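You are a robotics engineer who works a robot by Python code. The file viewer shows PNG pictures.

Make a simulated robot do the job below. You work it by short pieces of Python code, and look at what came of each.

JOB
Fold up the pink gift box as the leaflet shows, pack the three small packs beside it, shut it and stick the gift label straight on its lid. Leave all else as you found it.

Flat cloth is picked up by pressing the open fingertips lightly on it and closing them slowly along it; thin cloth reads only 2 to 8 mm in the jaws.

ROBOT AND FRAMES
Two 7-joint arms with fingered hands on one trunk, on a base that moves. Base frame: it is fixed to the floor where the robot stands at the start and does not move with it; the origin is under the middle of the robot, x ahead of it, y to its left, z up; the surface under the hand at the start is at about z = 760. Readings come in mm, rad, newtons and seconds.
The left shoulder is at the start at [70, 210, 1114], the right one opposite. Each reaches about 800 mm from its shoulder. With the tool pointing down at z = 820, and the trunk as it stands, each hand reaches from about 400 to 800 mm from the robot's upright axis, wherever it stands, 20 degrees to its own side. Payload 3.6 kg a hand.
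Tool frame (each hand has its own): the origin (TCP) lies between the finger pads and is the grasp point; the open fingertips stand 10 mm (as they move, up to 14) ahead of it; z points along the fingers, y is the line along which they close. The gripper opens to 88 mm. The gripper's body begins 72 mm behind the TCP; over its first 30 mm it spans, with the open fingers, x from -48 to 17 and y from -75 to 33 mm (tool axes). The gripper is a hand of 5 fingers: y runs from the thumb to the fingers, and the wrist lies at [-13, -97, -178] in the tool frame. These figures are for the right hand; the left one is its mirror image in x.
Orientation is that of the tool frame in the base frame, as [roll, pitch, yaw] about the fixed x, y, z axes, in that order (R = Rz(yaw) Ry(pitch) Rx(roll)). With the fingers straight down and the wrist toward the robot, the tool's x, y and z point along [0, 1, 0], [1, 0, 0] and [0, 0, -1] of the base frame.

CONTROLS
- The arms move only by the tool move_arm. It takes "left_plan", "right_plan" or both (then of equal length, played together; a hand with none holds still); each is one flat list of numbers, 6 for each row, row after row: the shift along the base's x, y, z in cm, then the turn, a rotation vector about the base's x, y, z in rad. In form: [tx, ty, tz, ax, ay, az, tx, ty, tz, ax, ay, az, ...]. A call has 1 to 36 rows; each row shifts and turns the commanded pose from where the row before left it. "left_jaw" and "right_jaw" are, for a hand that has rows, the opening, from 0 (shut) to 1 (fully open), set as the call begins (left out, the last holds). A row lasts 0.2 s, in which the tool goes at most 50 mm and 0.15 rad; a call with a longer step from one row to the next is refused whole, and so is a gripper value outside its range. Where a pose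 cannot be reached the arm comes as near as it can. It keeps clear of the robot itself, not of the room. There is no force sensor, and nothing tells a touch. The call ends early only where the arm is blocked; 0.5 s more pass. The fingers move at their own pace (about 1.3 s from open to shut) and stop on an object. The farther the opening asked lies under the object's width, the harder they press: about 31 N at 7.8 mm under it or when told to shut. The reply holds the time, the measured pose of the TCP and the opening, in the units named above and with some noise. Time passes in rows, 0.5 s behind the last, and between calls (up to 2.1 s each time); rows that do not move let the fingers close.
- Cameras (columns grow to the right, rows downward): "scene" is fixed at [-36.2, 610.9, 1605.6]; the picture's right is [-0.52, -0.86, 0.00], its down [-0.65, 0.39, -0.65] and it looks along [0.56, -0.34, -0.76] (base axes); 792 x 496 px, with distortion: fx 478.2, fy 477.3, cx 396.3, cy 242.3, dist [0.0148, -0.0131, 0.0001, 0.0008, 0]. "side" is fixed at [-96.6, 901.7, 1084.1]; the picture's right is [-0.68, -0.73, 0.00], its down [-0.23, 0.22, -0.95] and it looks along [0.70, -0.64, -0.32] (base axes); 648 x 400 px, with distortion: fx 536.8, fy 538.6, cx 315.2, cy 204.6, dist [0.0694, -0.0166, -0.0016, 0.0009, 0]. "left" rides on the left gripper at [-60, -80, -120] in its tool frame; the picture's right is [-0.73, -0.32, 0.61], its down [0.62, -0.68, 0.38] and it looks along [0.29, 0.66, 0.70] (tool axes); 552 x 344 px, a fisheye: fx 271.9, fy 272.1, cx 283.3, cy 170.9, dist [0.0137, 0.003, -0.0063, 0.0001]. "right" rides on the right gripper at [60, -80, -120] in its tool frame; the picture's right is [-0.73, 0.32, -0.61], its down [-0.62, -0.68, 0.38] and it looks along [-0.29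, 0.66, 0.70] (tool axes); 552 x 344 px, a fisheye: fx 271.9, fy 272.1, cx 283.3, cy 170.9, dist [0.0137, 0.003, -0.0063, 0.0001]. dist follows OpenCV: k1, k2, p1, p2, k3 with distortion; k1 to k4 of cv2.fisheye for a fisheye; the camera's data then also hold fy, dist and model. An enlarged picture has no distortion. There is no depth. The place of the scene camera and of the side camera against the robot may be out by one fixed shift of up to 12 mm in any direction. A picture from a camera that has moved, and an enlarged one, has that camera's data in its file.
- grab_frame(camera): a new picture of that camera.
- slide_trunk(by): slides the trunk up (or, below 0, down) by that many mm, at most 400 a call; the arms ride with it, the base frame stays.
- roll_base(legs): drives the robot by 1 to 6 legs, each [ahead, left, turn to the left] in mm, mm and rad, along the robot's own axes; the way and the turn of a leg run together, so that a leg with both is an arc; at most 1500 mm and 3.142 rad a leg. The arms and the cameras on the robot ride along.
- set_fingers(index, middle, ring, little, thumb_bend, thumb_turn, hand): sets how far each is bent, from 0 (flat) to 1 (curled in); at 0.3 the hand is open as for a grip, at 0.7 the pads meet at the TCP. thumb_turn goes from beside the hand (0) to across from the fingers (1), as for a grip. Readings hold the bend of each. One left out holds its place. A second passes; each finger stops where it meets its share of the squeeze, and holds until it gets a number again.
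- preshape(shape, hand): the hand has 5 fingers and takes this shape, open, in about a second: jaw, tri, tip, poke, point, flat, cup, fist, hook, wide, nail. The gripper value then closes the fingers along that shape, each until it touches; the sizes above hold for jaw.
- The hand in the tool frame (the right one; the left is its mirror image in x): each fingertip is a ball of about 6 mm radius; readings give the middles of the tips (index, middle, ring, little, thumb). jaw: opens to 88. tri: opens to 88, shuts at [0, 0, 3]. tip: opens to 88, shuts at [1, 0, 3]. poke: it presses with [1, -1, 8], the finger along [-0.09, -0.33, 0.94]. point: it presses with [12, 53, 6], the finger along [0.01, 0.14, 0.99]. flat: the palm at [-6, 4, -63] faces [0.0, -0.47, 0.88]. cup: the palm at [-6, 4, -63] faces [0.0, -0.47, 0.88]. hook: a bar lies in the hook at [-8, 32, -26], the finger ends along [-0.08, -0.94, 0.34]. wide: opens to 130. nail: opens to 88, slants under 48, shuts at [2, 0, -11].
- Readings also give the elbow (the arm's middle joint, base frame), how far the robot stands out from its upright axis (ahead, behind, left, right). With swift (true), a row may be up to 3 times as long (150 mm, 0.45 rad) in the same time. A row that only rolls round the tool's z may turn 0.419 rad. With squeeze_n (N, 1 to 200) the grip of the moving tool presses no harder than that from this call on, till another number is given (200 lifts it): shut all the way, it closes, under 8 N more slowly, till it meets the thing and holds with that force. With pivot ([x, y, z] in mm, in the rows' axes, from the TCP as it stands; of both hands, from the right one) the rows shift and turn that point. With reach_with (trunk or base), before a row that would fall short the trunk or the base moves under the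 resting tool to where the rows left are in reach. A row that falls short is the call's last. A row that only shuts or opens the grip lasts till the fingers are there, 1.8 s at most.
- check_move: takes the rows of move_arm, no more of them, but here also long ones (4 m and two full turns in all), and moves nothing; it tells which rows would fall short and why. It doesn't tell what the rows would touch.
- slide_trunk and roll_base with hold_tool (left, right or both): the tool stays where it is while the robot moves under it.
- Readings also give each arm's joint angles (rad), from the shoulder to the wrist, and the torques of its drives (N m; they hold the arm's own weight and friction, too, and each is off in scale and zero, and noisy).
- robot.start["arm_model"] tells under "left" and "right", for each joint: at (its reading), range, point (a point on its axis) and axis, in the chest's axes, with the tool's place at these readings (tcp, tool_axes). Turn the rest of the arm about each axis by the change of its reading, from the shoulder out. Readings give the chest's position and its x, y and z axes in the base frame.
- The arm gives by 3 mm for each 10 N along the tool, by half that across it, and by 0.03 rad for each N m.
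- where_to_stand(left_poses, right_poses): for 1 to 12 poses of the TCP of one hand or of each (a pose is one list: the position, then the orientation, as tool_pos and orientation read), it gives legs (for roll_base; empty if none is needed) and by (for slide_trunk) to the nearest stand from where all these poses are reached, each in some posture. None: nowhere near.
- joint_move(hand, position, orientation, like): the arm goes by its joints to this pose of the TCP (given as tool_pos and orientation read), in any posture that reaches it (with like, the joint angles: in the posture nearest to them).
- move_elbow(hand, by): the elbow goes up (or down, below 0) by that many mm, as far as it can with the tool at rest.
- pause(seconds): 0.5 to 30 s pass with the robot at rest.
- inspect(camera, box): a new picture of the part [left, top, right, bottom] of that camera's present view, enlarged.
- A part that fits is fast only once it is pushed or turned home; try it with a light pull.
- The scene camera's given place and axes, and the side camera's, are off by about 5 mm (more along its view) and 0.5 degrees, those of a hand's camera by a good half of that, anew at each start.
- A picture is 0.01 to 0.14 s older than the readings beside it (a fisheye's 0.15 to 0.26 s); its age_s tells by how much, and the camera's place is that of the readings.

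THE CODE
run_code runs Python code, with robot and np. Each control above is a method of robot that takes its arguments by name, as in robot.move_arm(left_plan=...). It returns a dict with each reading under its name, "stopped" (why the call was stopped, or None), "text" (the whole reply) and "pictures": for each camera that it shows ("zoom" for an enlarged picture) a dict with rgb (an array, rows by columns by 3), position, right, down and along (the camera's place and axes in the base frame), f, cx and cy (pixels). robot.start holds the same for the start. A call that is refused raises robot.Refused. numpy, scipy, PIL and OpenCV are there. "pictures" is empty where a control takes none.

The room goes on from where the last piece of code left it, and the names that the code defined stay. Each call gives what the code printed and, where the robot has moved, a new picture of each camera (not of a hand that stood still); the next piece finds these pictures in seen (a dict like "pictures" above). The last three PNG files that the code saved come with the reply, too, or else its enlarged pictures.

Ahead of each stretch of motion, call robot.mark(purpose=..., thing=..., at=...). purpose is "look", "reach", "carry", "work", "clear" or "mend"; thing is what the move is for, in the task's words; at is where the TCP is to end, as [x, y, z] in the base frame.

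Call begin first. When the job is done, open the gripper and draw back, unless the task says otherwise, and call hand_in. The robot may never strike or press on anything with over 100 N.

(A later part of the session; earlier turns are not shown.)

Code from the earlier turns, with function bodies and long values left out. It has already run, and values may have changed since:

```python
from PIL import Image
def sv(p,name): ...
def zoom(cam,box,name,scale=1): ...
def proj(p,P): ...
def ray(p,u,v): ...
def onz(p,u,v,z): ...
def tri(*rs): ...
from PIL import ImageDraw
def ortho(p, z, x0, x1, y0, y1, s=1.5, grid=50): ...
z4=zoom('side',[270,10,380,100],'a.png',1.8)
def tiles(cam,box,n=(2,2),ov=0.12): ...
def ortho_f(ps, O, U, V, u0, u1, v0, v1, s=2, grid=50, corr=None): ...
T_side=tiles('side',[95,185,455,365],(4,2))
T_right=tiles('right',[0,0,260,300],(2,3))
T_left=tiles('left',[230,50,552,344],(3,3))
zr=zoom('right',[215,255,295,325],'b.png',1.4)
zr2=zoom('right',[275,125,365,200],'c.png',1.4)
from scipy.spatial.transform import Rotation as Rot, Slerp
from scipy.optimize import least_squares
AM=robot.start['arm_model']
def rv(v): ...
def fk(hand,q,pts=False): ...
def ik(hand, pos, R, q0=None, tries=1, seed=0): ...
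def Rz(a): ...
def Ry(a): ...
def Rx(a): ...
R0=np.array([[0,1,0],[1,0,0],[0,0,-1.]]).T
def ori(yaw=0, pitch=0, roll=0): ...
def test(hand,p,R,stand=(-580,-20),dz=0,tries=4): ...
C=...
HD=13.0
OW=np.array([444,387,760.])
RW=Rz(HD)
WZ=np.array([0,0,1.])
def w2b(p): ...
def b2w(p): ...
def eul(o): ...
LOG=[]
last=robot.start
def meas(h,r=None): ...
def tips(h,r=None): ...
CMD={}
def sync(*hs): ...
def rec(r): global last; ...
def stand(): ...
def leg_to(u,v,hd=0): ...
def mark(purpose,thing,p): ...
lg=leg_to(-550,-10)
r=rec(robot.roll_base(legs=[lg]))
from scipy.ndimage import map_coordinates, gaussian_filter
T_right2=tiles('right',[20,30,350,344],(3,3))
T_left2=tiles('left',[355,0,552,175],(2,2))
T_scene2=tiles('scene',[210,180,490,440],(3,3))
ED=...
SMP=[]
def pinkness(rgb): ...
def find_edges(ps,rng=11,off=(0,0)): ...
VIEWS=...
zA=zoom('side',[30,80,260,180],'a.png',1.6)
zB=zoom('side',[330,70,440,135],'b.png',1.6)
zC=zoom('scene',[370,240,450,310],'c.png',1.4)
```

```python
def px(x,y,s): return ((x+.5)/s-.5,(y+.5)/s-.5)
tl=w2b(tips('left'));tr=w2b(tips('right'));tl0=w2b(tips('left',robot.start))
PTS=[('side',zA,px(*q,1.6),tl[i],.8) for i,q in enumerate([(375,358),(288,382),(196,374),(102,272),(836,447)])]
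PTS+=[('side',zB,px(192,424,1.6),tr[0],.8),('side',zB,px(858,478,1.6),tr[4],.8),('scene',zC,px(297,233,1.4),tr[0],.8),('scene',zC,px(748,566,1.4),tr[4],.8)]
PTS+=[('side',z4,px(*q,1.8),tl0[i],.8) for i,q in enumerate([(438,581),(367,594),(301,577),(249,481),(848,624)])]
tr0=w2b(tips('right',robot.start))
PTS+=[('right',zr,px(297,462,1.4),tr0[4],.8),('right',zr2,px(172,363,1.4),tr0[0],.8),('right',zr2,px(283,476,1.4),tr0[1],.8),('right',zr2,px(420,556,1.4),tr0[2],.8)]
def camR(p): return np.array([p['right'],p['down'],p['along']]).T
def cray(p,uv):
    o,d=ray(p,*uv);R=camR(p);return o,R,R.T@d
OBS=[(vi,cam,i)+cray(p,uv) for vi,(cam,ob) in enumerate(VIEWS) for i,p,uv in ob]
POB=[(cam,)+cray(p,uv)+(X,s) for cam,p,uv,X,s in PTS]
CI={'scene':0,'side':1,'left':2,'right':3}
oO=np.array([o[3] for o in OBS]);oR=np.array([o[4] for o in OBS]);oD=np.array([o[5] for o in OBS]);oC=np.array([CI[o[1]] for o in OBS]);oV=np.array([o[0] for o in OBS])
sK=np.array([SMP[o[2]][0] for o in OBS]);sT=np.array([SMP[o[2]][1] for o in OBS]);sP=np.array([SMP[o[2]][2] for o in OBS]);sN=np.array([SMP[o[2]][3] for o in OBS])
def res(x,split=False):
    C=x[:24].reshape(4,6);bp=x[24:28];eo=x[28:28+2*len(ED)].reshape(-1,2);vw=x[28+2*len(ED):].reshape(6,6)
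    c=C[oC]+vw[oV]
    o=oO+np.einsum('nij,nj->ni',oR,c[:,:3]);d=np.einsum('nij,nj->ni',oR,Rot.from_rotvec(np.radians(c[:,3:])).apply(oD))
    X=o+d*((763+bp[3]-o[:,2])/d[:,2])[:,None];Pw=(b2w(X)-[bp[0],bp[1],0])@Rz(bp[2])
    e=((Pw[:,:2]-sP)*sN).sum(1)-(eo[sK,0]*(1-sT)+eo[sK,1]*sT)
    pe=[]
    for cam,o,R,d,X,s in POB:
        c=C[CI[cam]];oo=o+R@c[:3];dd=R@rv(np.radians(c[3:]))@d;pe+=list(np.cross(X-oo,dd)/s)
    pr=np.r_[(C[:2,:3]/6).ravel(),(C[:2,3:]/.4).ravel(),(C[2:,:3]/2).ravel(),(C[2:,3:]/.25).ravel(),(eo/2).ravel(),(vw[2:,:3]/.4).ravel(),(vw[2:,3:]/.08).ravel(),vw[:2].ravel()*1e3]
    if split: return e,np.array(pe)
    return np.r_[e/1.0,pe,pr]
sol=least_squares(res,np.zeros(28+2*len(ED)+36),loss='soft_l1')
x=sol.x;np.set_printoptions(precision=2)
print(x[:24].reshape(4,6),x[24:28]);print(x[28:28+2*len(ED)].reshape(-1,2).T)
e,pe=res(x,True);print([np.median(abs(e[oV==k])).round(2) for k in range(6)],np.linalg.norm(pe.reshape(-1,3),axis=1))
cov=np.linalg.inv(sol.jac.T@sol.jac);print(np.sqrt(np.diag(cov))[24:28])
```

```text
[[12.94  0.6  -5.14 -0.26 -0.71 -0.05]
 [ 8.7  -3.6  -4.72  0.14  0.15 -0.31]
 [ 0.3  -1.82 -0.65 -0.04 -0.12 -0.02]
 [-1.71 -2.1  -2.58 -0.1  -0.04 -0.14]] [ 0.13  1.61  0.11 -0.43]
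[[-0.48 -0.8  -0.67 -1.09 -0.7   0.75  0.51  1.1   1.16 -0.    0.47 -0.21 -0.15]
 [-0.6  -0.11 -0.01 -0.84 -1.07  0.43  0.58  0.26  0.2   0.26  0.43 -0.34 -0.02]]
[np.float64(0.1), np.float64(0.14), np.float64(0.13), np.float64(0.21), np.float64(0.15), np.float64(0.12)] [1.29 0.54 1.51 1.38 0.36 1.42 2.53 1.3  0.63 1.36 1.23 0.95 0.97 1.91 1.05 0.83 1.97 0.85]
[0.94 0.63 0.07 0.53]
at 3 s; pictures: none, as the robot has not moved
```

```python
CC={k:x[:24].reshape(4,6)[i].copy() for k,i in CI.items()}
OW=w2b([x[24],x[25],x[27]]);HD+=x[26];RW=Rz(HD);U,V=RW[:,0],RW[:,1];sync()
def fix(p,cam):
    q=dict(p);R=camR(p);c=CC[cam];q['position']=np.array(p['position'])+R@c[:3];R2=R@rv(np.radians(c[3:]))
    q['right'],q['down'],q['along']=R2.T;q['cam']=cam;return q
def wproj(p,P): return proj(p,w2b(P))
def wray(p,u,v):
    o,d=ray(p,u,v);return b2w(o),d@RW
def won(p,u,v,w):
    o,d=wray(p,u,v);return o+d*(w-o[2])/d[2]
SZ={'scene':(792,496),'side':(648,400),'left':(552,344),'right':(552,344)}
def look(cam,P,rad,name=None,scale=1.4):
    g=fix(robot.grab_frame(camera=cam)['pictures'][cam],cam);P=np.array(P,float)
    c=wproj(g,P)[0];d=np.linalg.norm(w2b(P)-g['position']);k=g['f']*rad/d;W,H=SZ[cam]
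    b=[int(max(0,c[0]-k)),int(max(0,c[1]-k*.7)),int(min(W,c[0]+k)),int(min(H,c[1]+k*.7))]
    p=fix(robot.inspect(camera=cam,box=b)['pictures']['zoom'],cam)
    if scale!=1:
        h,w=p['rgb'].shape[:2];p['rgb']=np.array(Image.fromarray(p['rgb']).resize((int(w*scale),int(h*scale)),Image.LANCZOS))
        p['f']*=scale;p['cx']=(p['cx']+.5)*scale-.5;p['cy']=(p['cy']+.5)*scale-.5
    if name: Image.fromarray(p['rgb']).save(name)
    return p
def ang(Ra,Rb): return np.linalg.norm(Rot.from_matrix(Rb@Ra.T).as_rotvec())
def lerp(a,b,t): return (a[0]+(np.asarray(b[0],float)-a[0])*t, rv(Rot.from_matrix(b[1]@a[1].T).as_rotvec()*t)@a[1])
def path(h,wps,step=35,astep=.11,ease=True,start=None,n=None):
    P=[start or CMD[h]]+[(np.array(p,float),R) for p,R in wps]
    L=np.r_[0,np.cumsum([max(np.linalg.norm(b[0]-a[0])/step,ang(a[1],b[1])/astep,1e-6) for a,b in zip(P,P[1:])])]
    if n is None: n=max(1,int(np.ceil(L[-1]+(1 if ease and L[-1]>2 else 0))))
    if ease and n>2:
        v=np.ones(n);v[0]=v[-1]=.5;s=np.cumsum(v)/v.sum()*L[-1]
    else: s=np.arange(1,n+1)/n*L[-1]
    out=[]
    for q in s:
        i=min(np.searchsorted(L,q-1e-9)-1,len(P)-2);i=max(i,0);out.append(lerp(P[i],P[i+1],(q-L[i])/(L[i+1]-L[i])))
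    return out
def rows(h,ps,start=None):
    a=start or CMD[h];o=[]
    for b in ps:
        o+=list(RW@(b[0]-a[0])/10)+list(RW@Rot.from_matrix(b[1]@a[1].T).as_rotvec());a=b
    return [float(v) for v in o]
def pad(L,R):
    if L and R:
        n=max(len(L),len(R));L=L+[L[-1]]*(n-len(L));R=R+[R[-1]]*(n-len(R))
    return L,R
def chk(L=None,R=None):
    L,R=pad(L,R);kw={}
    n=len(L or R);k=int(np.ceil(n/36));idx=list(range(n-1,-1,-k))[::-1]
    if L:kw['left_plan']=rows('left',[L[i] for i in idx])
    if R:kw['right_plan']=rows('right',[R[i] for i in idx])
    r=robot.check_move(**kw);print('CHECK',r['text'][:700]);return r
def rep(*hs):
    for h in hs or ('left','right'):
        p,R=meas(h);c=CMD[h]
        print(h,'pos',p.round(1),'err',(p-c[0]).round(1),'aerr',np.degrees(Rot.from_matrix(R@c[1].T).as_rotvec()).round(1),'w',last[h+'_grip_width'],'q',np.round(last[h+'_joint angles'],2),'tq',last[h+'_joint torques'])
        print('   tips(tool)',last[h+'_fingertips'],'bend',last[h+'_bend']);print('   tips(W)',tips(h).round(1).tolist())
def run(L=None,R=None,lj=None,rj=None,quiet=False,**kw):
    L,R=pad(L,R);n=len(L or R)
    for i in range(0,n,36):
        k=dict(kw)
        if L:k['left_plan']=rows('left',L[i:i+36])
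        if R:k['right_plan']=rows('right',R[i:i+36])
        if lj is not None and i==0:k['left_jaw']=lj
        if rj is not None and i==0:k['right_jaw']=rj
        r=rec(robot.move_arm(**k))
        if L:CMD['left']=L[i:i+36][-1]
        if R:CMD['right']=R[i:i+36][-1]
        if r['stopped']:
            print(r['text'][:600]);break
    if not quiet: rep(*([h for h,z in (('left',L),('right',R)) if z]))
    return r
def at(P,R,tip): return (np.array(P,float)-R@np.array(tip,float),R)
Lp=path('left',[([-20,170,110],ori(-45)),([30,60,22],ori(-60))])
Rp=path('right',[([-150,-60,45],ori(0,15))],n=len(Lp))
print(len(Lp));chk(Lp,Rp)
```

```text
14
CHECK right hand would fall short: row 14 (row 14: joint 3, 6 at its end (1 is at the shoulder); short by 6.0 mm and 0.017 rad; another posture of the arm reaches the last pose; with reach_with the robot looks for a place from which the rows are in reach)
left fingertips at the last pose, as now bent (base frame): [[489.0, 414.0, 781.0], [500.0, 423.0, 780.0], [510.0, 432.0, 783.0], [518.0, 443.0, 799.0], [425.0, 489.0, 782.0]]
right fingertips at the last pose, as now bent (base frame): [[355.0, 311.0, 816.0], [360.0, 297.0, 815.0], [362.0, 283.0, 818.0], [359.0, 269.0, 833.0], [263.0, 284.0, 791.0]]
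at 3 s; pictures: scene, side
```

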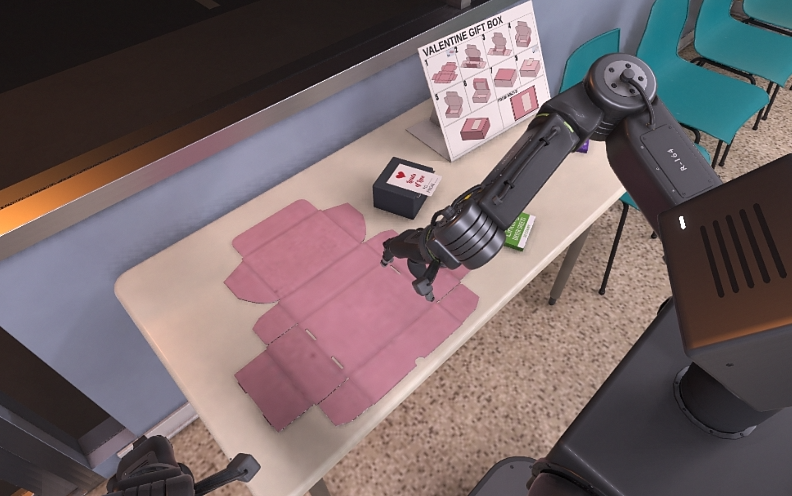

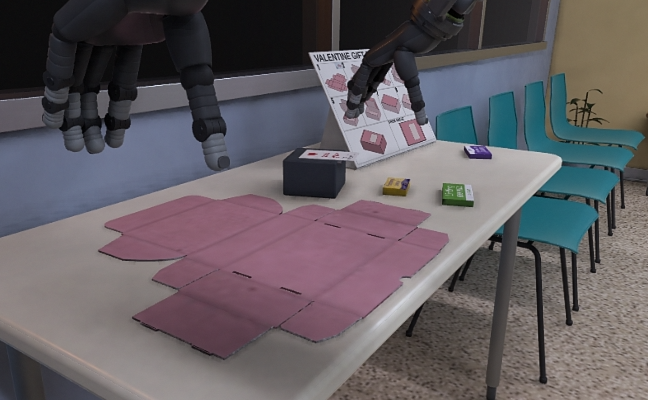

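```python
for yaw,pit in [(0,15),(-10,15),(0,30),(-10,30)]:
    Lp=path('left',[([-160,70,45],ori(yaw,pit)),([-130,70,15],ori(yaw,pit)),([-90,70,70],ori(yaw,pit)),([-20,70,70],ori(yaw,pit))])
    Rp=path('right',[([30,-60,22],ori(60))])
    r=chk(Lp,Rp)
print(r.keys())
```

```text
CHECK left hand would fall short: row 5, 6, 7, 8, 9, 10, 11, 12 (row 5: joint 4 at its end (1 is at the shoulder); short by 29.0 mm and 0.017 rad; another posture of the arm reaches the last pose; with reach_with the robot looks for a place from which the rows are in reach)
left fingertips at the last pose, as now bent (base frame): [[456.0, 458.0, 842.0], [454.0, 472.0, 841.0], [450.0, 485.0, 844.0], [441.0, 497.0, 859.0], [361.0, 441.0, 818.0]]
right fingertips at the last pose, as now bent (base frame): [[495.0, 384.0, 780.0], [509.0, 381.0, 779.0], [522.0, 377.0, 782.0], [534.0, 372.0, 798.0], [471.0, 288.0, 781.0]]
CHECK left hand would fall short: row 5, 6, 7, 8, 9, 10, 11, 12 (row 5: joint 4 at its end (1 is at the shoulder); short by 21.0 mm and 0.017 rad; another posture of the arm reaches the last pose; with reach_with the robot looks for a place from which the rows are in reach)
left fingertips at the last pose, as now bent (base frame): [[456.0, 450.0, 842.0], [456.0, 464.0, 841.0], [455.0, 478.0, 844.0], [448.0, 490.0, 859.0], [360.0, 449.0, 818.0]]
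right fingertips at the last pose, as now bent (base frame): [[495.0, 384.0, 780.0], [509.0, 381.0, 779.0], [522.0, 377.0, 782.0], [534.0, 372.0, 798.0], [471.0, 288.0, 781.0]]
CHECK left hand would fall short: row 4, 5, 6, 7, 8, 9, 10, 11, 12 (row 4: joint 4 at its end (1 is at the shoulder); short by 15.0 mm and 0.017 rad; another posture of the arm reaches the last pose; with reach_with the robot looks for a place from which the rows are in reach)
left fingertips at the last pose, as now bent (base frame): [[451.0, 457.0, 854.0], [449.0, 471.0, 854.0], [445.0, 484.0, 856.0], [432.0, 495.0, 869.0], [366.0, 442.0, 806.0]]
right fingertips at the last pose, as now bent (base frame): [[495.0, 384.0, 780.0], [509.0, 381.0, 779.0], [522.0, 377.0, 782.0], [534.0, 372.0, 798.0], [471.0, 288.0, 781.0]]
CHECK left hand would fall short: row 4, 5, 6, 7, 8, 9, 10, 11, 12 (row 4: joint 4 at its end (1 is at the shoulder); short by 10.0 mm and 0.017 rad; another posture of the arm reaches the last pose; with reach_with the robot looks for a place from which the rows are in reach)
left fingertips at the last pose, as now bent (base frame): [[452.0, 449.0, 854.0], [452.0, 463.0, 854.0], [450.0, 477.0, 856.0], [439.0, 490.0, 869.0], [365.0, 450.0, 806.0]]
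right fingertips at the last pose, as now bent (base frame): [[495.0, 384.0, 780.0], [509.0, 381.0, 779.0], [522.0, 377.0, 782.0], [534.0, 372.0, 798.0], [471.0, 288.0, 781.0]]
dict_keys(['stopped', 'text', 'left hand would fall short', 'left fingertips at the last pose, as now bent (base frame)', 'right fingertips at the last pose, as now bent (base frame)', 'pictures'])
at 3 s; pictures: scene, side
```

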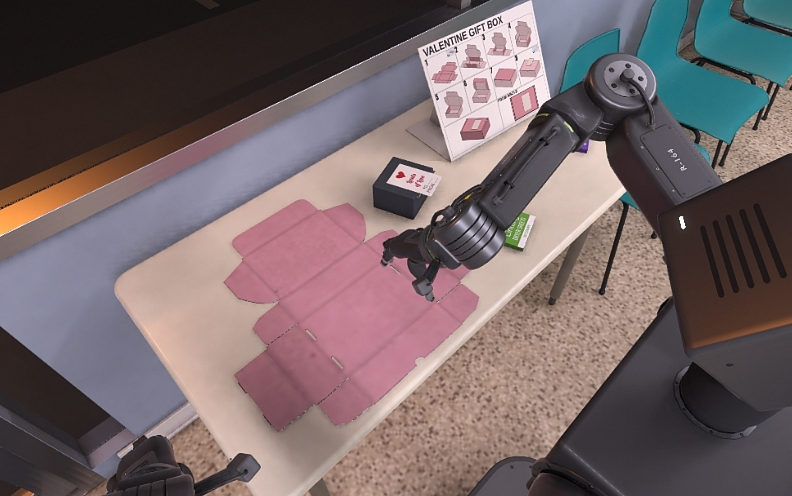

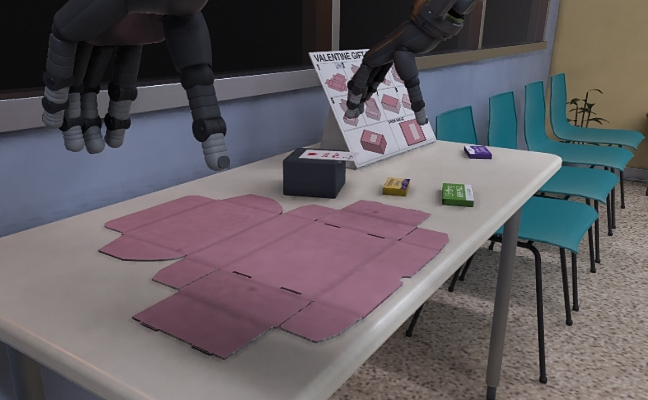

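```python
Lp=path('left',[([-110,250,120],ori(-8,5)),([-140,70,42],ori(0,15))])
Rp=path('right',[([0,-50,80],ori(48)),([30,-60,22],ori(60))],n=len(Lp))
r=chk(Lp,Rp)
if 'short' not in r['text'].split('\n')[0] or 'no row' in r['text'].lower():
    mark('reach','pink gift box front wall',[-140,70,42])
    rec(robot.preshape(shape='nail',hand='left'));print(last['left_fingertips'],last['left_bend'])
    run(Lp,Rp,lj=0.42)
    pa=look('side',tips('left')[[0,4]].mean(0)+[0,0,15],75,'a.png',1.5)
    pb=look('left',tips('left')[[0,4]].mean(0),55,'b.png',1.5)
```

```text
CHECK every row is in reach
left fingertips at the last pose, as now bent (base frame): [[339.0, 431.0, 814.0], [337.0, 445.0, 813.0], [333.0, 458.0, 816.0], [324.0, 469.0, 831.0], [244.0, 414.0, 789.0]]
right fingertips at the last pose, as now bent (base frame): [[495.0, 384.0, 780.0], [509.0, 381.0, 779.0], [523.0, 377.0, 782.0], [534.0, 371.0, 798.0], [471.0, 288.0, 781.0]]
[[0.4, 48.2, 2.3], [8.5, -2.7, -34.7], [20.6, -6.0, -41.6], [30.2, -8.0, -45.9], [0.2, -49.5, 0.4]] [0.31, 0.9, 0.92, 0.92, 0.33, 0.97]
left pos [-137.2   68.    43. ] err [ 2.8 -2.   1. ] aerr [-0.2  0.8 -0. ] w 37.7 q [ 1.88  0.12 -2.56  2.33  0.41 -1.42  2.64] tq [10.32, 0.6, 3.22, 1.3, -0.32, -0.52, 0.02]
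   tips(tool) [[-1.0, 24.1, -10.7], [7.8, -2.9, -39.9], [21.4, -6.2, -45.6], [30.4, -7.1, -51.3], [-0.6, -24.9, -12.1]] bend [0.62, 0.93, 0.95, 0.96, 0.41, 1.0]
   tips(W) [[-116.5, 67.0, 59.3], [-149.8, 75.9, 81.0], [-154.4, 89.6, 85.6], [-156.7, 98.6, 90.9], [-164.3, 67.4, 48.6]]
right pos [ 30.3 -60.6  21.3] err [ 0.3 -0.6 -0.7] aerr [0.1 0.3 0. ] w 87.7 q [ 1.5   0.51 -1.98  1.38  1.8  -0.5  -0.31] tq [14.38, -0.21, 5.92, -1.62, 0.24, 0.5, 0.01]
   tips(tool) [[4.6, 48.6, 2.8], [-8.5, 50.2, 3.8], [-23.2, 49.5, -0.7], [-35.6, 48.5, -16.3], [-0.2, -50.7, 0.7]] bend [0.3, 0.3, 0.3, 0.3, 0.3, 0.97]
   tips(W) [[50.6, -16.2, 18.5], [62.7, -21.4, 17.4], [75.1, -29.4, 21.8], [85.4, -36.4, 37.4], [5.1, -104.7, 20.7]]
at 8 s; pictures: scene, right, left, side, a.png, b.png
```

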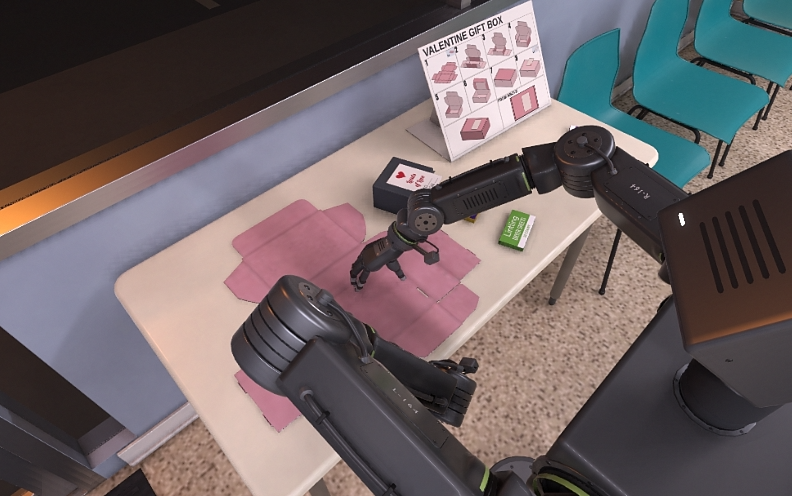

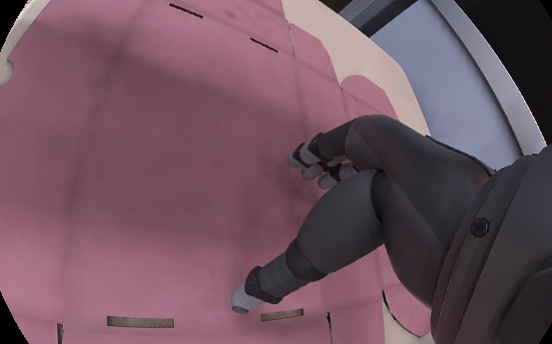

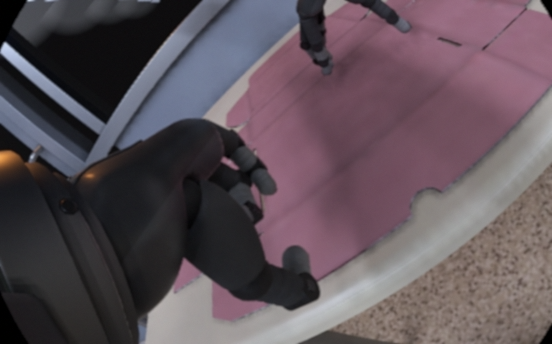

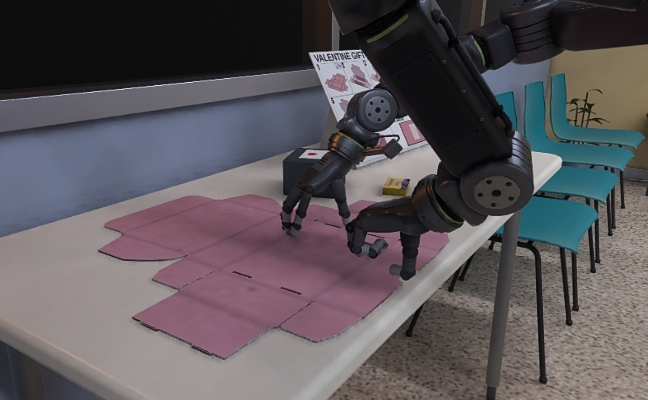

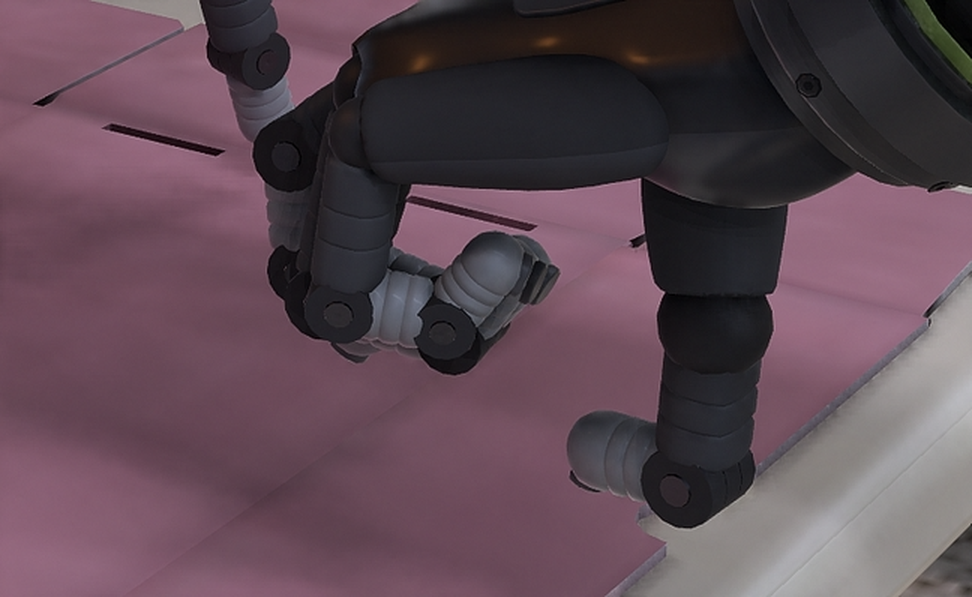

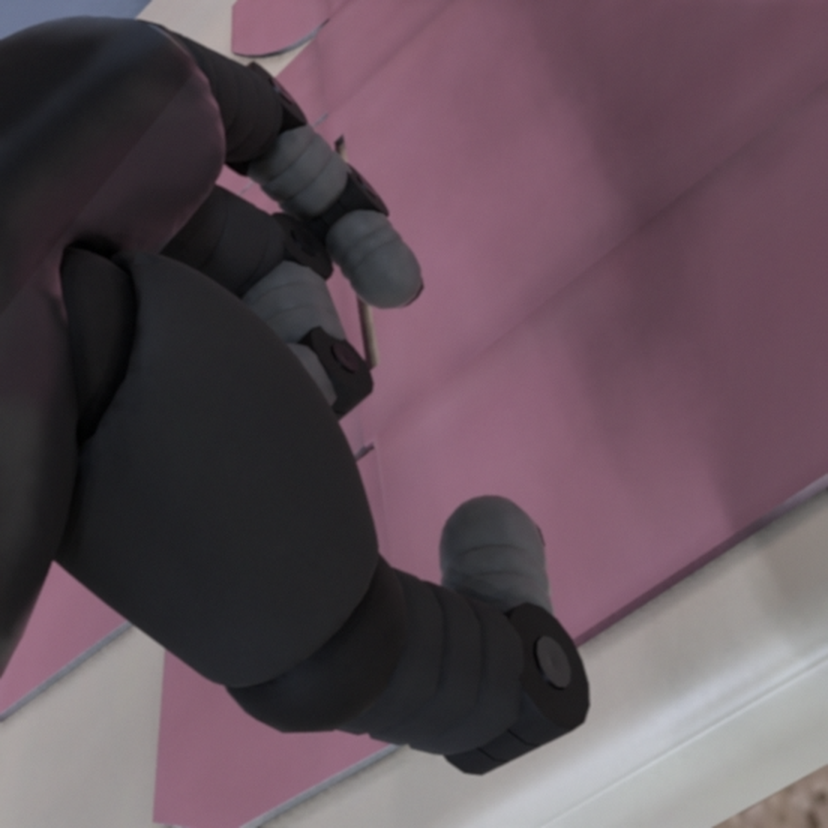

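```python
th=tips('left')[4]
ps=[look('side',th+[-5,0,0],40,None,1)]
im=ortho_f(ps,w2b([0,th[1],0]),WZ,U,25,90,-200,-130,12,grid=5);im.save('a.png')
ps=[look('left',th+[-5,0,0],35,None,1)]
im=ortho_f(ps,w2b([0,th[1],0]),WZ,U,25,90,-200,-130,12,grid=5);im.save('b.png')
print(th)
```

```text
[-164.34   67.42   48.63]
at 8 s; pictures: a.png, b.png
```

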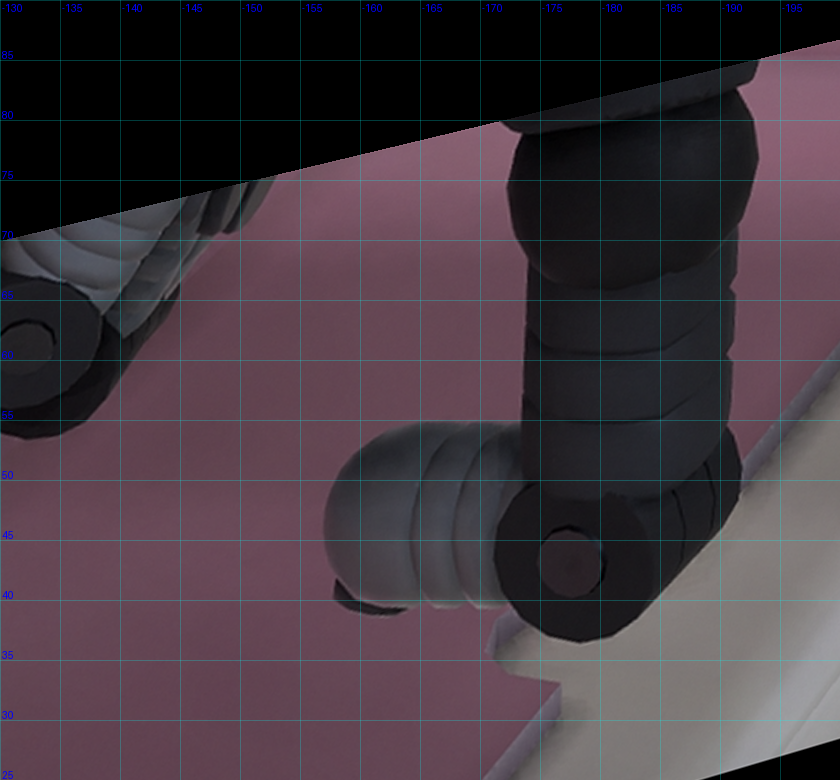

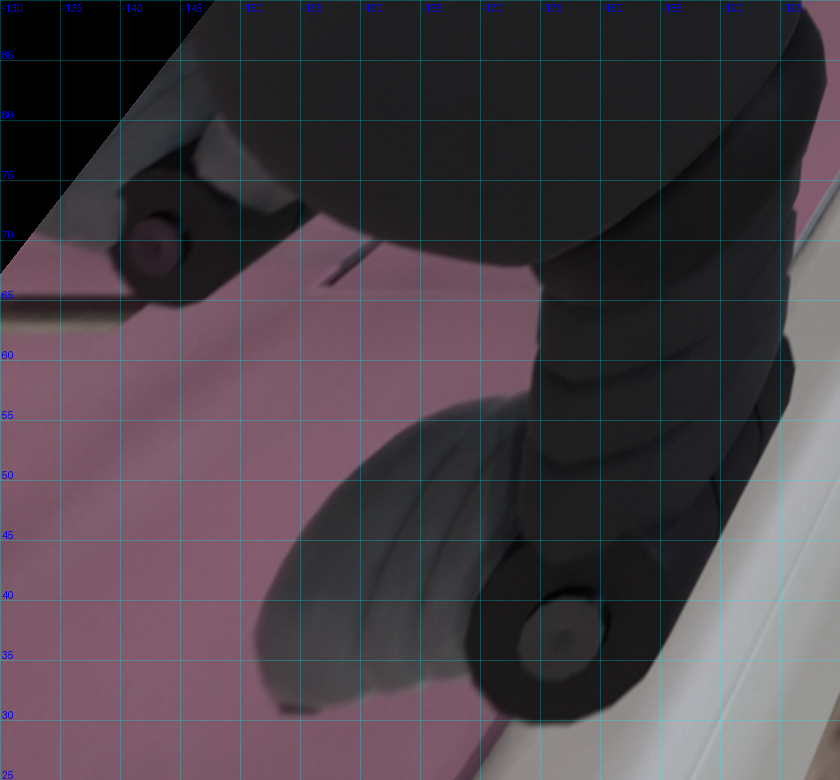

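```python
TH_L=np.array([-0.6,-24.9,-12.1])
Rl=ori(0,7)
Lp=path('left',[at([-161,67,16],Rl,TH_L),at([-161,67,6.3],Rl,TH_L)],step=12)
Rp=path('right',[([30,-60,10.5],ori(60,1))],n=len(Lp))
mark('reach','pink gift box front wall',Lp[-1][0])
run(Lp,Rp)
th=tips('left')[4]
pa=look('side',th+[10,0,5],45,'a.png',1.5)
```

```text
left pos [-134.5   68.1   -2.2] err [0.3 0.5 0.5] aerr [ 0.  -0.1  0.1] w 37.8 q [ 1.73  0.22 -2.52  2.2   0.4  -1.3   2.48] tq [10.76, 0.32, 3.26, 1.33, -0.14, -0.24, -0.03]
   tips(tool) [[-1.0, 24.1, -10.7], [7.8, -2.9, -39.9], [21.4, -6.2, -45.6], [30.4, -7.1, -51.3], [-0.6, -24.9, -12.1]] bend [0.62, 0.93, 0.95, 0.96, 0.41, 1.0]
   tips(W) [[-111.9, 67.1, 11.4], [-142.3, 75.9, 37.1], [-146.3, 89.5, 42.3], [-147.9, 98.5, 47.9], [-160.7, 67.4, 6.8]]
right pos [ 31.  -59.9  12.2] err [1.  0.1 1.7] aerr [ 0.2 -0.   0.1] w 87.7 q [ 1.46  0.5  -1.97  1.36  1.8  -0.46 -0.34] tq [13.34, -0.18, 5.46, -1.32, 0.21, 0.43, 0.0]
   tips(tool) [[4.6, 48.6, 2.8], [-8.5, 50.2, 3.8], [-23.2, 49.5, -0.7], [-35.6, 48.5, -16.3], [-0.2, -50.7, 0.7]] bend [0.3, 0.3, 0.3, 0.3, 0.3, 0.97]
   tips(W) [[51.2, -15.4, 10.4], [63.4, -20.6, 9.5], [75.8, -28.6, 13.9], [85.9, -35.9, 29.5], [5.9, -103.9, 10.5]]
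at 10 s; pictures: scene, right, left, side, a.png
```

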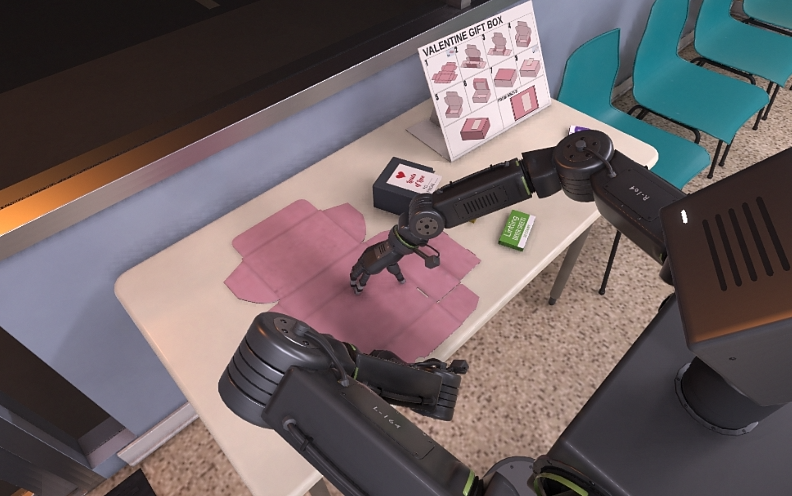

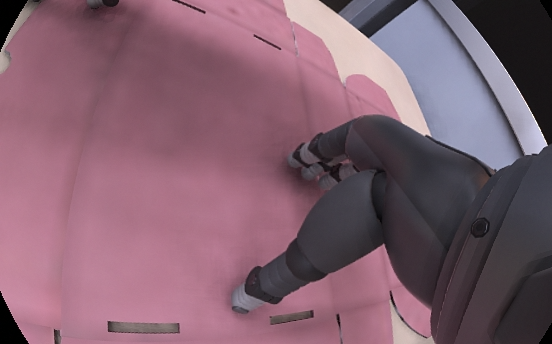

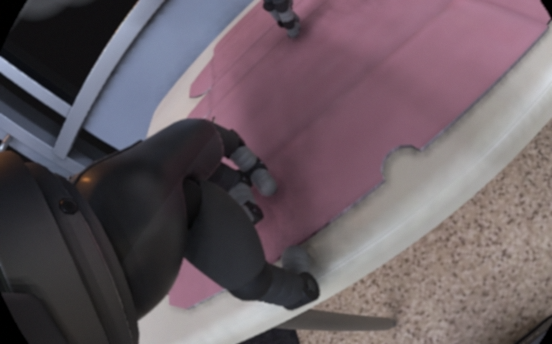

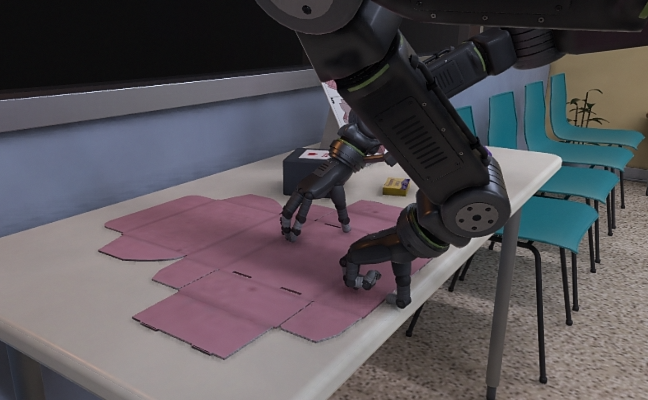

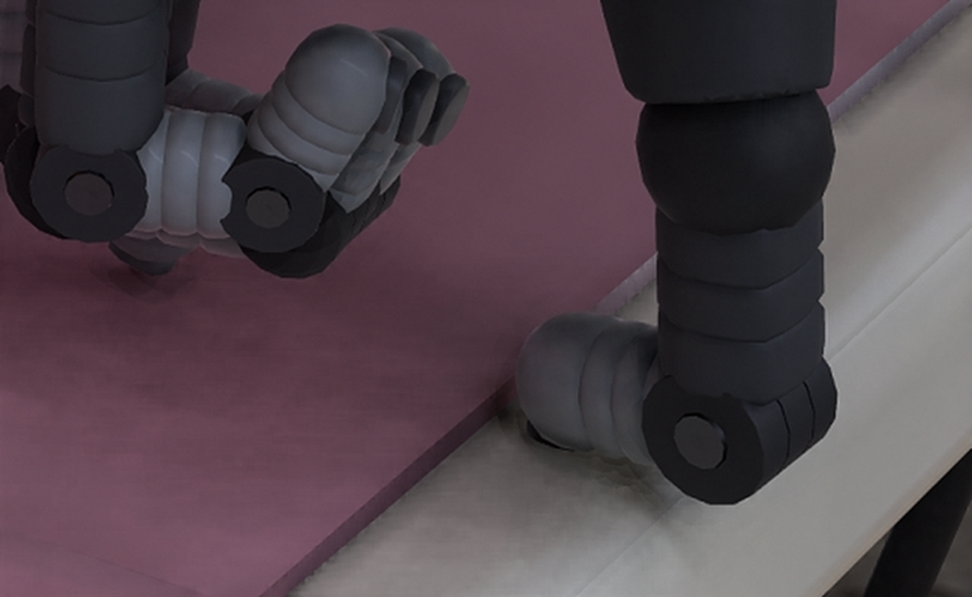

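```python
mark('work','pink gift box front wall',at([-149,67,5.5],Rl,TH_L)[0])
Lp=path('left',[at([-159,67,5.3],Rl,TH_L),at([-149,67,5.3],Rl,TH_L)],step=3,ease=False)
Rp=path('right',[([30,-60,9.5],ori(60,1))],n=1)
run(Lp,Rp)
th=tips('left')[4]
pa=look('side',th+[10,0,5],60,'a.png',1.5)
```

```text
left pos [-122.4   68.4   -1.1] err [0.4 0.8 2.6] aerr [-0.   0.3  0.1] w 38.4 q [ 1.72  0.27 -2.46  2.17  0.42 -1.27  2.39] tq [10.76, 0.09, 3.28, -0.62, -0.34, -0.41, -0.02]
   tips(tool) [[-1.0, 24.1, -10.7], [7.8, -2.9, -39.9], [21.4, -6.2, -45.6], [30.4, -7.1, -51.3], [-0.5, -26.5, -10.9]] bend [0.62, 0.93, 0.95, 0.96, 0.4, 1.0]
   tips(W) [[-99.8, 67.5, 12.4], [-130.0, 76.2, 38.2], [-134.0, 89.8, 43.5], [-135.6, 98.8, 49.0], [-150.0, 67.9, 6.6]]
right pos [ 30.6 -60.   11.9] err [ 0.6 -0.   2.4] aerr [ 0.4 -0.2  0.1] w 83.2 q [ 1.48  0.51 -1.97  1.37  1.8  -0.47 -0.33] tq [12.35, -1.29, 4.5, -1.12, 0.27, 0.07, 0.01]
   tips(tool) [[4.6, 48.6, 2.8], [-9.4, 51.4, 3.3], [-23.2, 49.5, -0.7], [-35.6, 48.5, -16.3], [0.5, -50.7, 1.4]] bend [0.3, 0.3, 0.3, 0.3, 0.34, 0.97]
   tips(W) [[50.9, -15.5, 10.3], [64.4, -20.1, 9.9], [75.4, -28.7, 13.8], [85.5, -36.1, 29.4], [5.0, -103.7, 9.3]]
at 11 s; pictures: scene, right, left, side, a.png
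```

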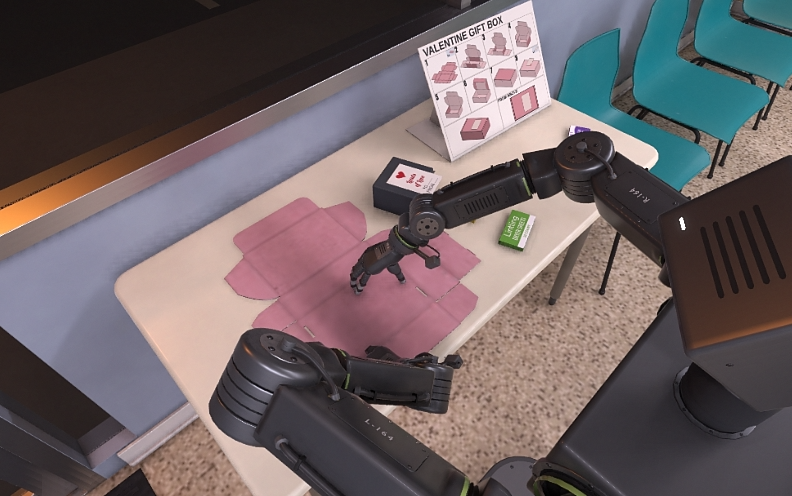

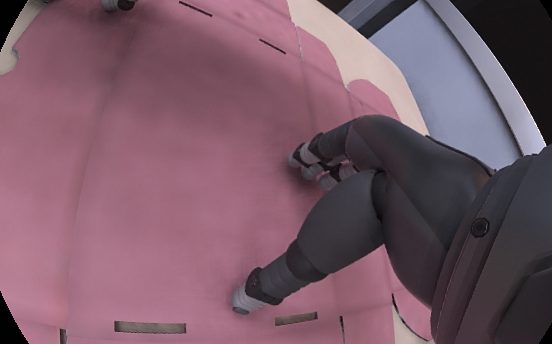

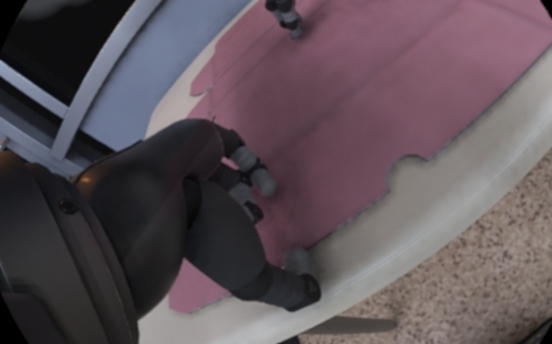

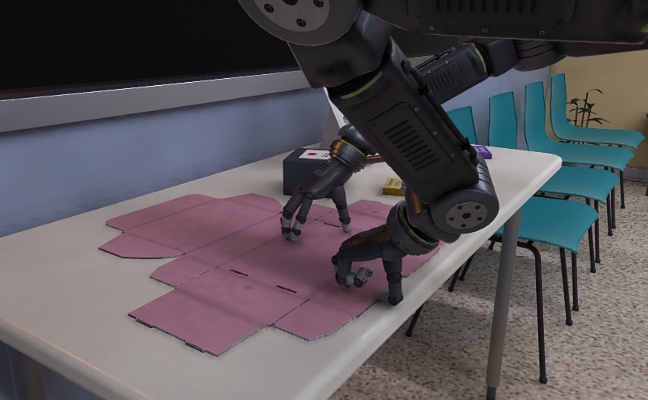

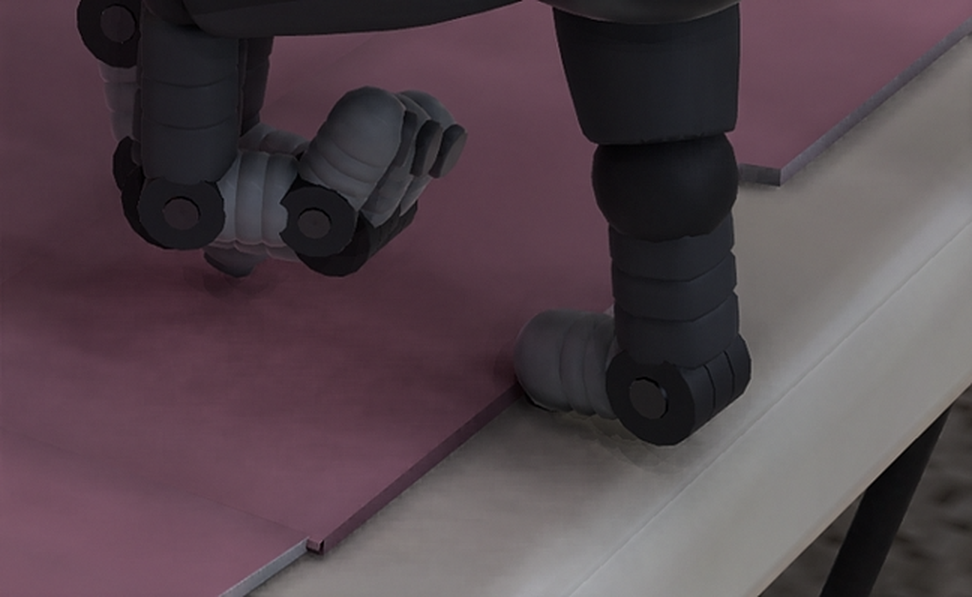

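```python
Rp=path('right',[([30,-60,7.5],ori(60,1))],n=1)
wp=[at([-149,67,5.5],Rl,TH_L),at([-148,67,8],Rl,TH_L),at([-147,67,11],Rl,TH_L),at([-146,67,15],Rl,TH_L),at([-144.5,67,20],Rl,TH_L)]
mark('work','pink gift box front wall',wp[-1][0])
run(wp,Rp)
th=tips('left')[4]
pa=look('side',th+[10,0,0],60,'a.png',1.5)
```

```text
left pos [-117.8   66.4   13.8] err [ 0.5 -1.2  2.8] aerr [ 0.1 -0.   0.1] w 37.1 q [ 1.76  0.29 -2.44  2.19  0.45 -1.27  2.37] tq [10.7, -0.6, 4.22, 1.01, -0.4, -0.33, 0.01]
   tips(tool) [[-1.0, 24.1, -10.7], [7.8, -2.9, -39.9], [21.4, -6.2, -45.6], [30.4, -7.1, -51.3], [-0.9, -24.9, -11.4]] bend [0.62, 0.93, 0.95, 0.96, 0.42, 1.0]
   tips(W) [[-95.2, 65.5, 27.4], [-125.5, 74.2, 53.1], [-129.5, 87.8, 58.3], [-131.1, 96.8, 63.9], [-143.9, 65.5, 22.1]]
right pos [ 31.8 -59.6  11.1] err [1.8 0.4 3.6] aerr [ 0.6 -0.5  0.1] w 80.8 q [ 1.47  0.51 -1.96  1.37  1.8  -0.46 -0.34] tq [10.26, -0.72, 2.73, -0.69, 0.05, -0.31, 0.06]
   tips(tool) [[4.6, 48.6, 2.8], [-9.3, 50.8, 2.9], [-23.2, 49.5, -0.7], [-35.6, 48.5, -16.3], [1.0, -50.2, 1.4]] bend [0.3, 0.3, 0.3, 0.3, 0.37, 0.98]
   tips(W) [[52.1, -15.1, 9.9], [65.2, -20.1, 9.9], [76.5, -28.3, 13.4], [86.5, -35.7, 29.0], [5.9, -102.5, 8.1]]
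at 13 s; pictures: scene, left, side, a.png
```

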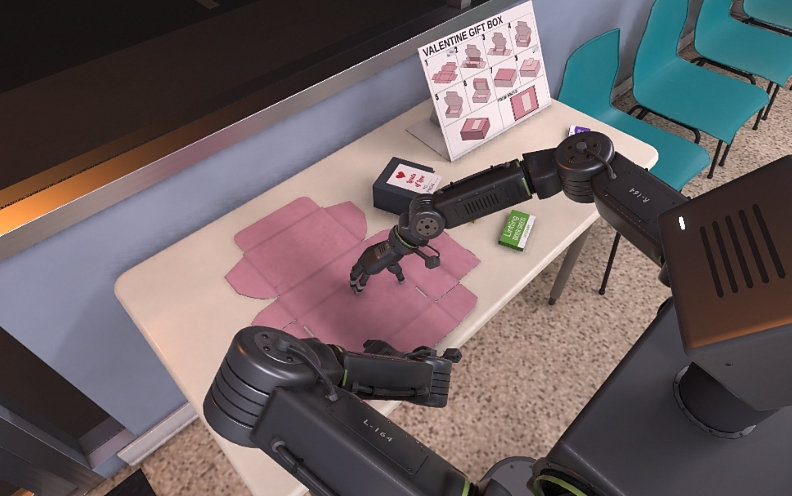

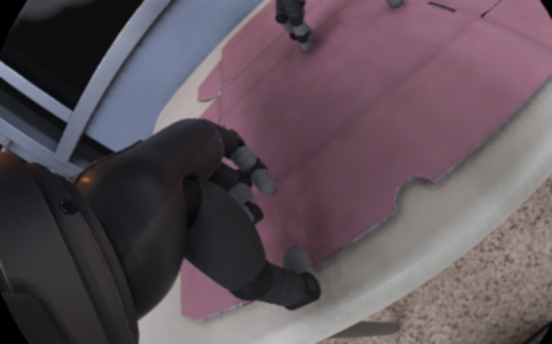

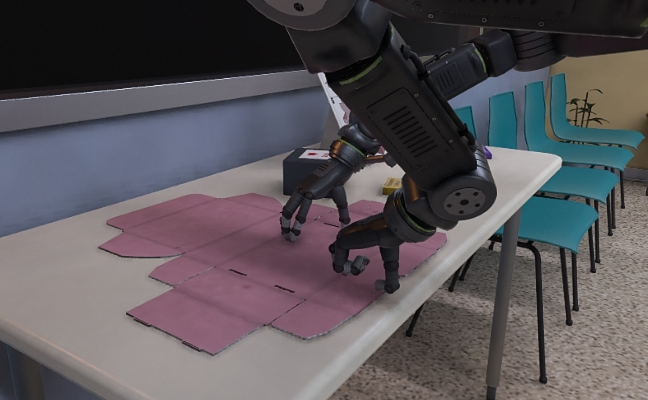

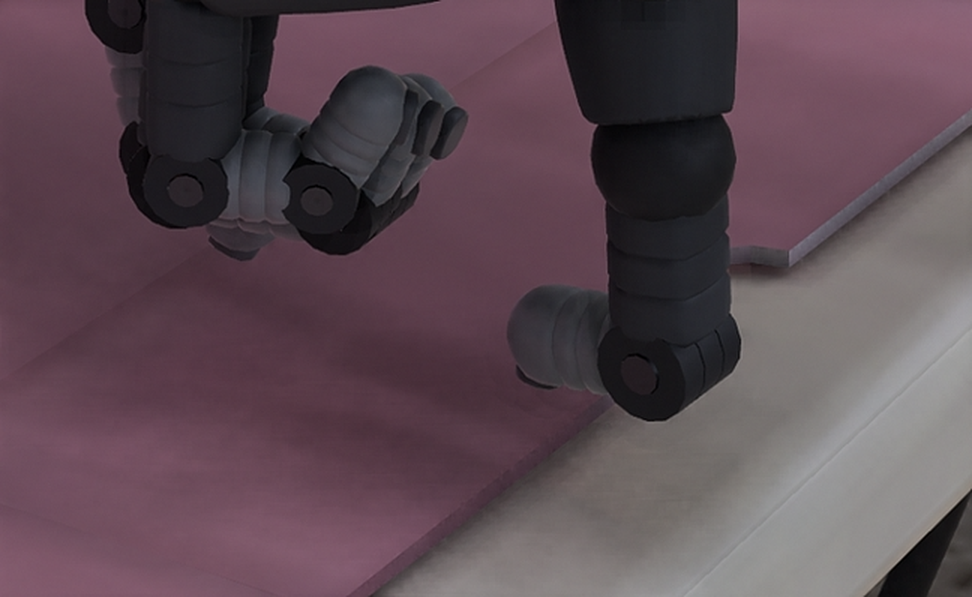

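```python
# panels: name:(parent, hinge point, hinge axis (positive = fold up), polygon in flat coords)
def mir(P): return [(u,-v) for u,v in P]
PAN={'base':(None,None,None,[(-79.5,-121.5),(-79.5,121.5),(79.5,121.5),(79.5,-121.5)]),
'F':('base',(-79.5,0),(0,1),[(-79.5,-119.5),(-151,-119.5),(-151,-11),(-143,0),(-151,11),(-151,119.5),(-79.5,119.5)]),
'B':('base',(79.5,0),(0,-1),[(79.5,-119.5),(152,-119.5),(152,119.5),(79.5,119.5)]),
'lid':('B',(152,0),(0,-1),[(152,-112.5),(305.5,-112.5),(305.5,112.5),(152,112.5)]),
'tuck':('lid',(305.5,0),(0,-1),[(305.5,-107.5),(352,-107.5),(367,-101),(374,-86),(374,86),(367,101),(352,107.5),(305.5,107.5)])}
for s,nm in ((1,'L'),(-1,'R')):
    m=(lambda P:P) if s==1 else mir
    PAN['eF'+nm]=('F',(0,118*s),(s,0),m([(-82,118),(-82,191),(-85,194.7),(-132,194.7),(-145,168),(-148.5,118)]))
    PAN['eB'+nm]=('B',(0,118*s),(s,0),m([(82,118),(82,192),(85,196),(134,196),(146.5,168),(149.5,118)]))
    PAN['S'+nm]=('base',(0,121.5*s),(s,0),m([(-80,121.5),(-80,197),(80,197),(80,121.5)]))
    PAN['P'+nm]=('S'+nm,(0,196*s),(s,0),m([(-77,196),(-77,202),(77,202),(77,196)]))
    PAN['I'+nm]=('P'+nm,(0,202*s),(s,0),m([(-76.5,202),(-73,274),(-56,274),(-55,277),(-27,277),(-26,274),(26,274),(27,277),(55,277),(56,274),(73,274),(76.5,202)]))
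    PAN['w'+nm]=('lid',(0,111*s),(s,0),m([(154,111),(155.5,125),(165,141),(187,160),(218,176),(277,176),(299.5,112)]))
ST={k:0. for k in PAN};ST.update(u=0.,v=0.,yaw=0.,w=0.,rx=0.,ry=0.)
def xf(name,st=None):
    st=st or ST;par,hp,ax,_=PAN[name]
    if par is None: return Rz(st['yaw'])@Ry(st['ry'])@Rx(st['rx']),np.array([st['u'],st['v'],st['w']])
    R,t=xf(par,st);Ri=rv(np.array([ax[0],ax[1],0.])*np.radians(st[name]));p=np.array([hp[0],hp[1],1.5])
    return R@Ri,t+R@(p-Ri@p)
def bp(name,u,v,w=3,st=None):
    R,t=xf(name,st);return R@np.array([u,v,w],float)+t
def overlay(p,name,st=None,only=None,w=3):
    im=Image.fromarray(p['rgb']).copy();d=ImageDraw.Draw(im,'RGBA')
    for k,(par,hp,ax,poly) in PAN.items():
        if only and k not in only: continue
        P=np.array([bp(k,u,v,w,st) for u,v in poly+poly[:1]])
        Q=np.concatenate([np.linspace(a,b,8) for a,b in zip(P,P[1:])]);uv=wproj(p,Q)
        if np.isfinite(uv).all(): d.line([tuple(q) for q in uv],fill=(0,255,0,170),width=1)
    for s in (1,-1):
        for t in (1,-1):
            uv=wproj(p,[bp('base',t*u,s*v,3,st) for u,v in [(25.5,114.5),(57.5,114.5),(57.5,119),(25.5,119),(25.5,114.5)]])
            if np.isfinite(uv).all() and (not only or 'base' in only): d.line([tuple(q) for q in uv],fill=(255,255,0,170),width=1)
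    if name: im.save(name)
    return im
def fit(obs,keys,st=None,prior=None,apply=True):
    # obs: (pic,(x,y),panel,(u,v,w))
    st=dict(st or ST);x0=np.array([st[k] for k in keys],float)
    def f(x):
        s=dict(st);s.update(zip(keys,x));o=[]
        for p,q,k,P in obs:
            oo,d=wray(p,*q);o+=list(np.cross(bp(k,*P,st=s)-oo,d))
        return np.r_[o,(x-x0)*0.003]
    r=least_squares(f,x0);print(dict(zip(keys,r.x.round(1).tolist())),'res',np.linalg.norm(r.fun[:3*len(obs)].reshape(-1,3),axis=1).round(1))
    if apply: ST.update(zip(keys,r.x))
def flatpose(cams=('scene','side'),skip=()):
    ob=[]
    for c,b,n in [('scene',[210,180,490,440],(2,2)),('side',[85,185,455,365],(3,1))]:
        if c not in cams: continue
        ps=[fix(p,c) for p in tiles(c,b,n)];pk=[pinkness(p['rgb']) for p in ps]
        for k,t,P,nn in SMP:
            if k in skip: continue
            R,tt=xf('base');P3=R@[P[0],P[1],3]+tt;n3=R@[nn[0],nn[1],0];ss=np.arange(-12,12,.1);Q=P3+ss[:,None]*n3
            for p,pp in zip(ps,pk):
                uv=wproj(p,Q);h,w=pp.shape
                if max(abs(uv[:,0]-w/2).max()/(w/2),abs(uv[:,1]-h/2).max()/(h/2))>.98: continue
                pr=map_coordinates(pp,[uv[:,1],uv[:,0]],order=1);hi=np.median(pr[:20]);lo=np.median(pr[-20:])
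                if hi<.12 or hi-lo<.07 or p['rgb'][int(uv[-1,1]),int(uv[-1,0])].mean()<80: continue
                q=np.argmax(pr<(hi+lo)/2+.15*(hi-lo))
                if q>=10: ob.append((Q[q],P+nn*(EO[k,0]*(1-t)+EO[k,1]*t),nn));break
    def f(z): return [((((X-[z[0],z[1],0])@Rz(z[2]))[:2]-P)@nn) for X,P,nn in ob]
    r=least_squares(f,[ST['u'],ST['v'],ST['yaw']],loss='soft_l1',f_scale=.5);ST.update(u=r.x[0],v=r.x[1],yaw=r.x[2]);print(len(ob),r.x,np.median(abs(r.fun)))
EO=sol.x[28:28+2*len(ED)].reshape(-1,2)
ST.update(u=4,yaw=-1)
flatpose(skip=(3,5,7));flatpose(skip=(3,5,7))
pa=look('side',[-120,130,5],110,None,1.6);overlay(pa,'a.png')
pb=look('left',[-140,20,5],70,None,1.6);overlay(pb,'b.png')
```

```text
143 [ 6.56 -0.01 -1.59] 0.16406000325613945
145 [ 6.6  -0.01 -1.6 ] 0.1657885897336655
at 20 s; pictures: a.png, b.png
```

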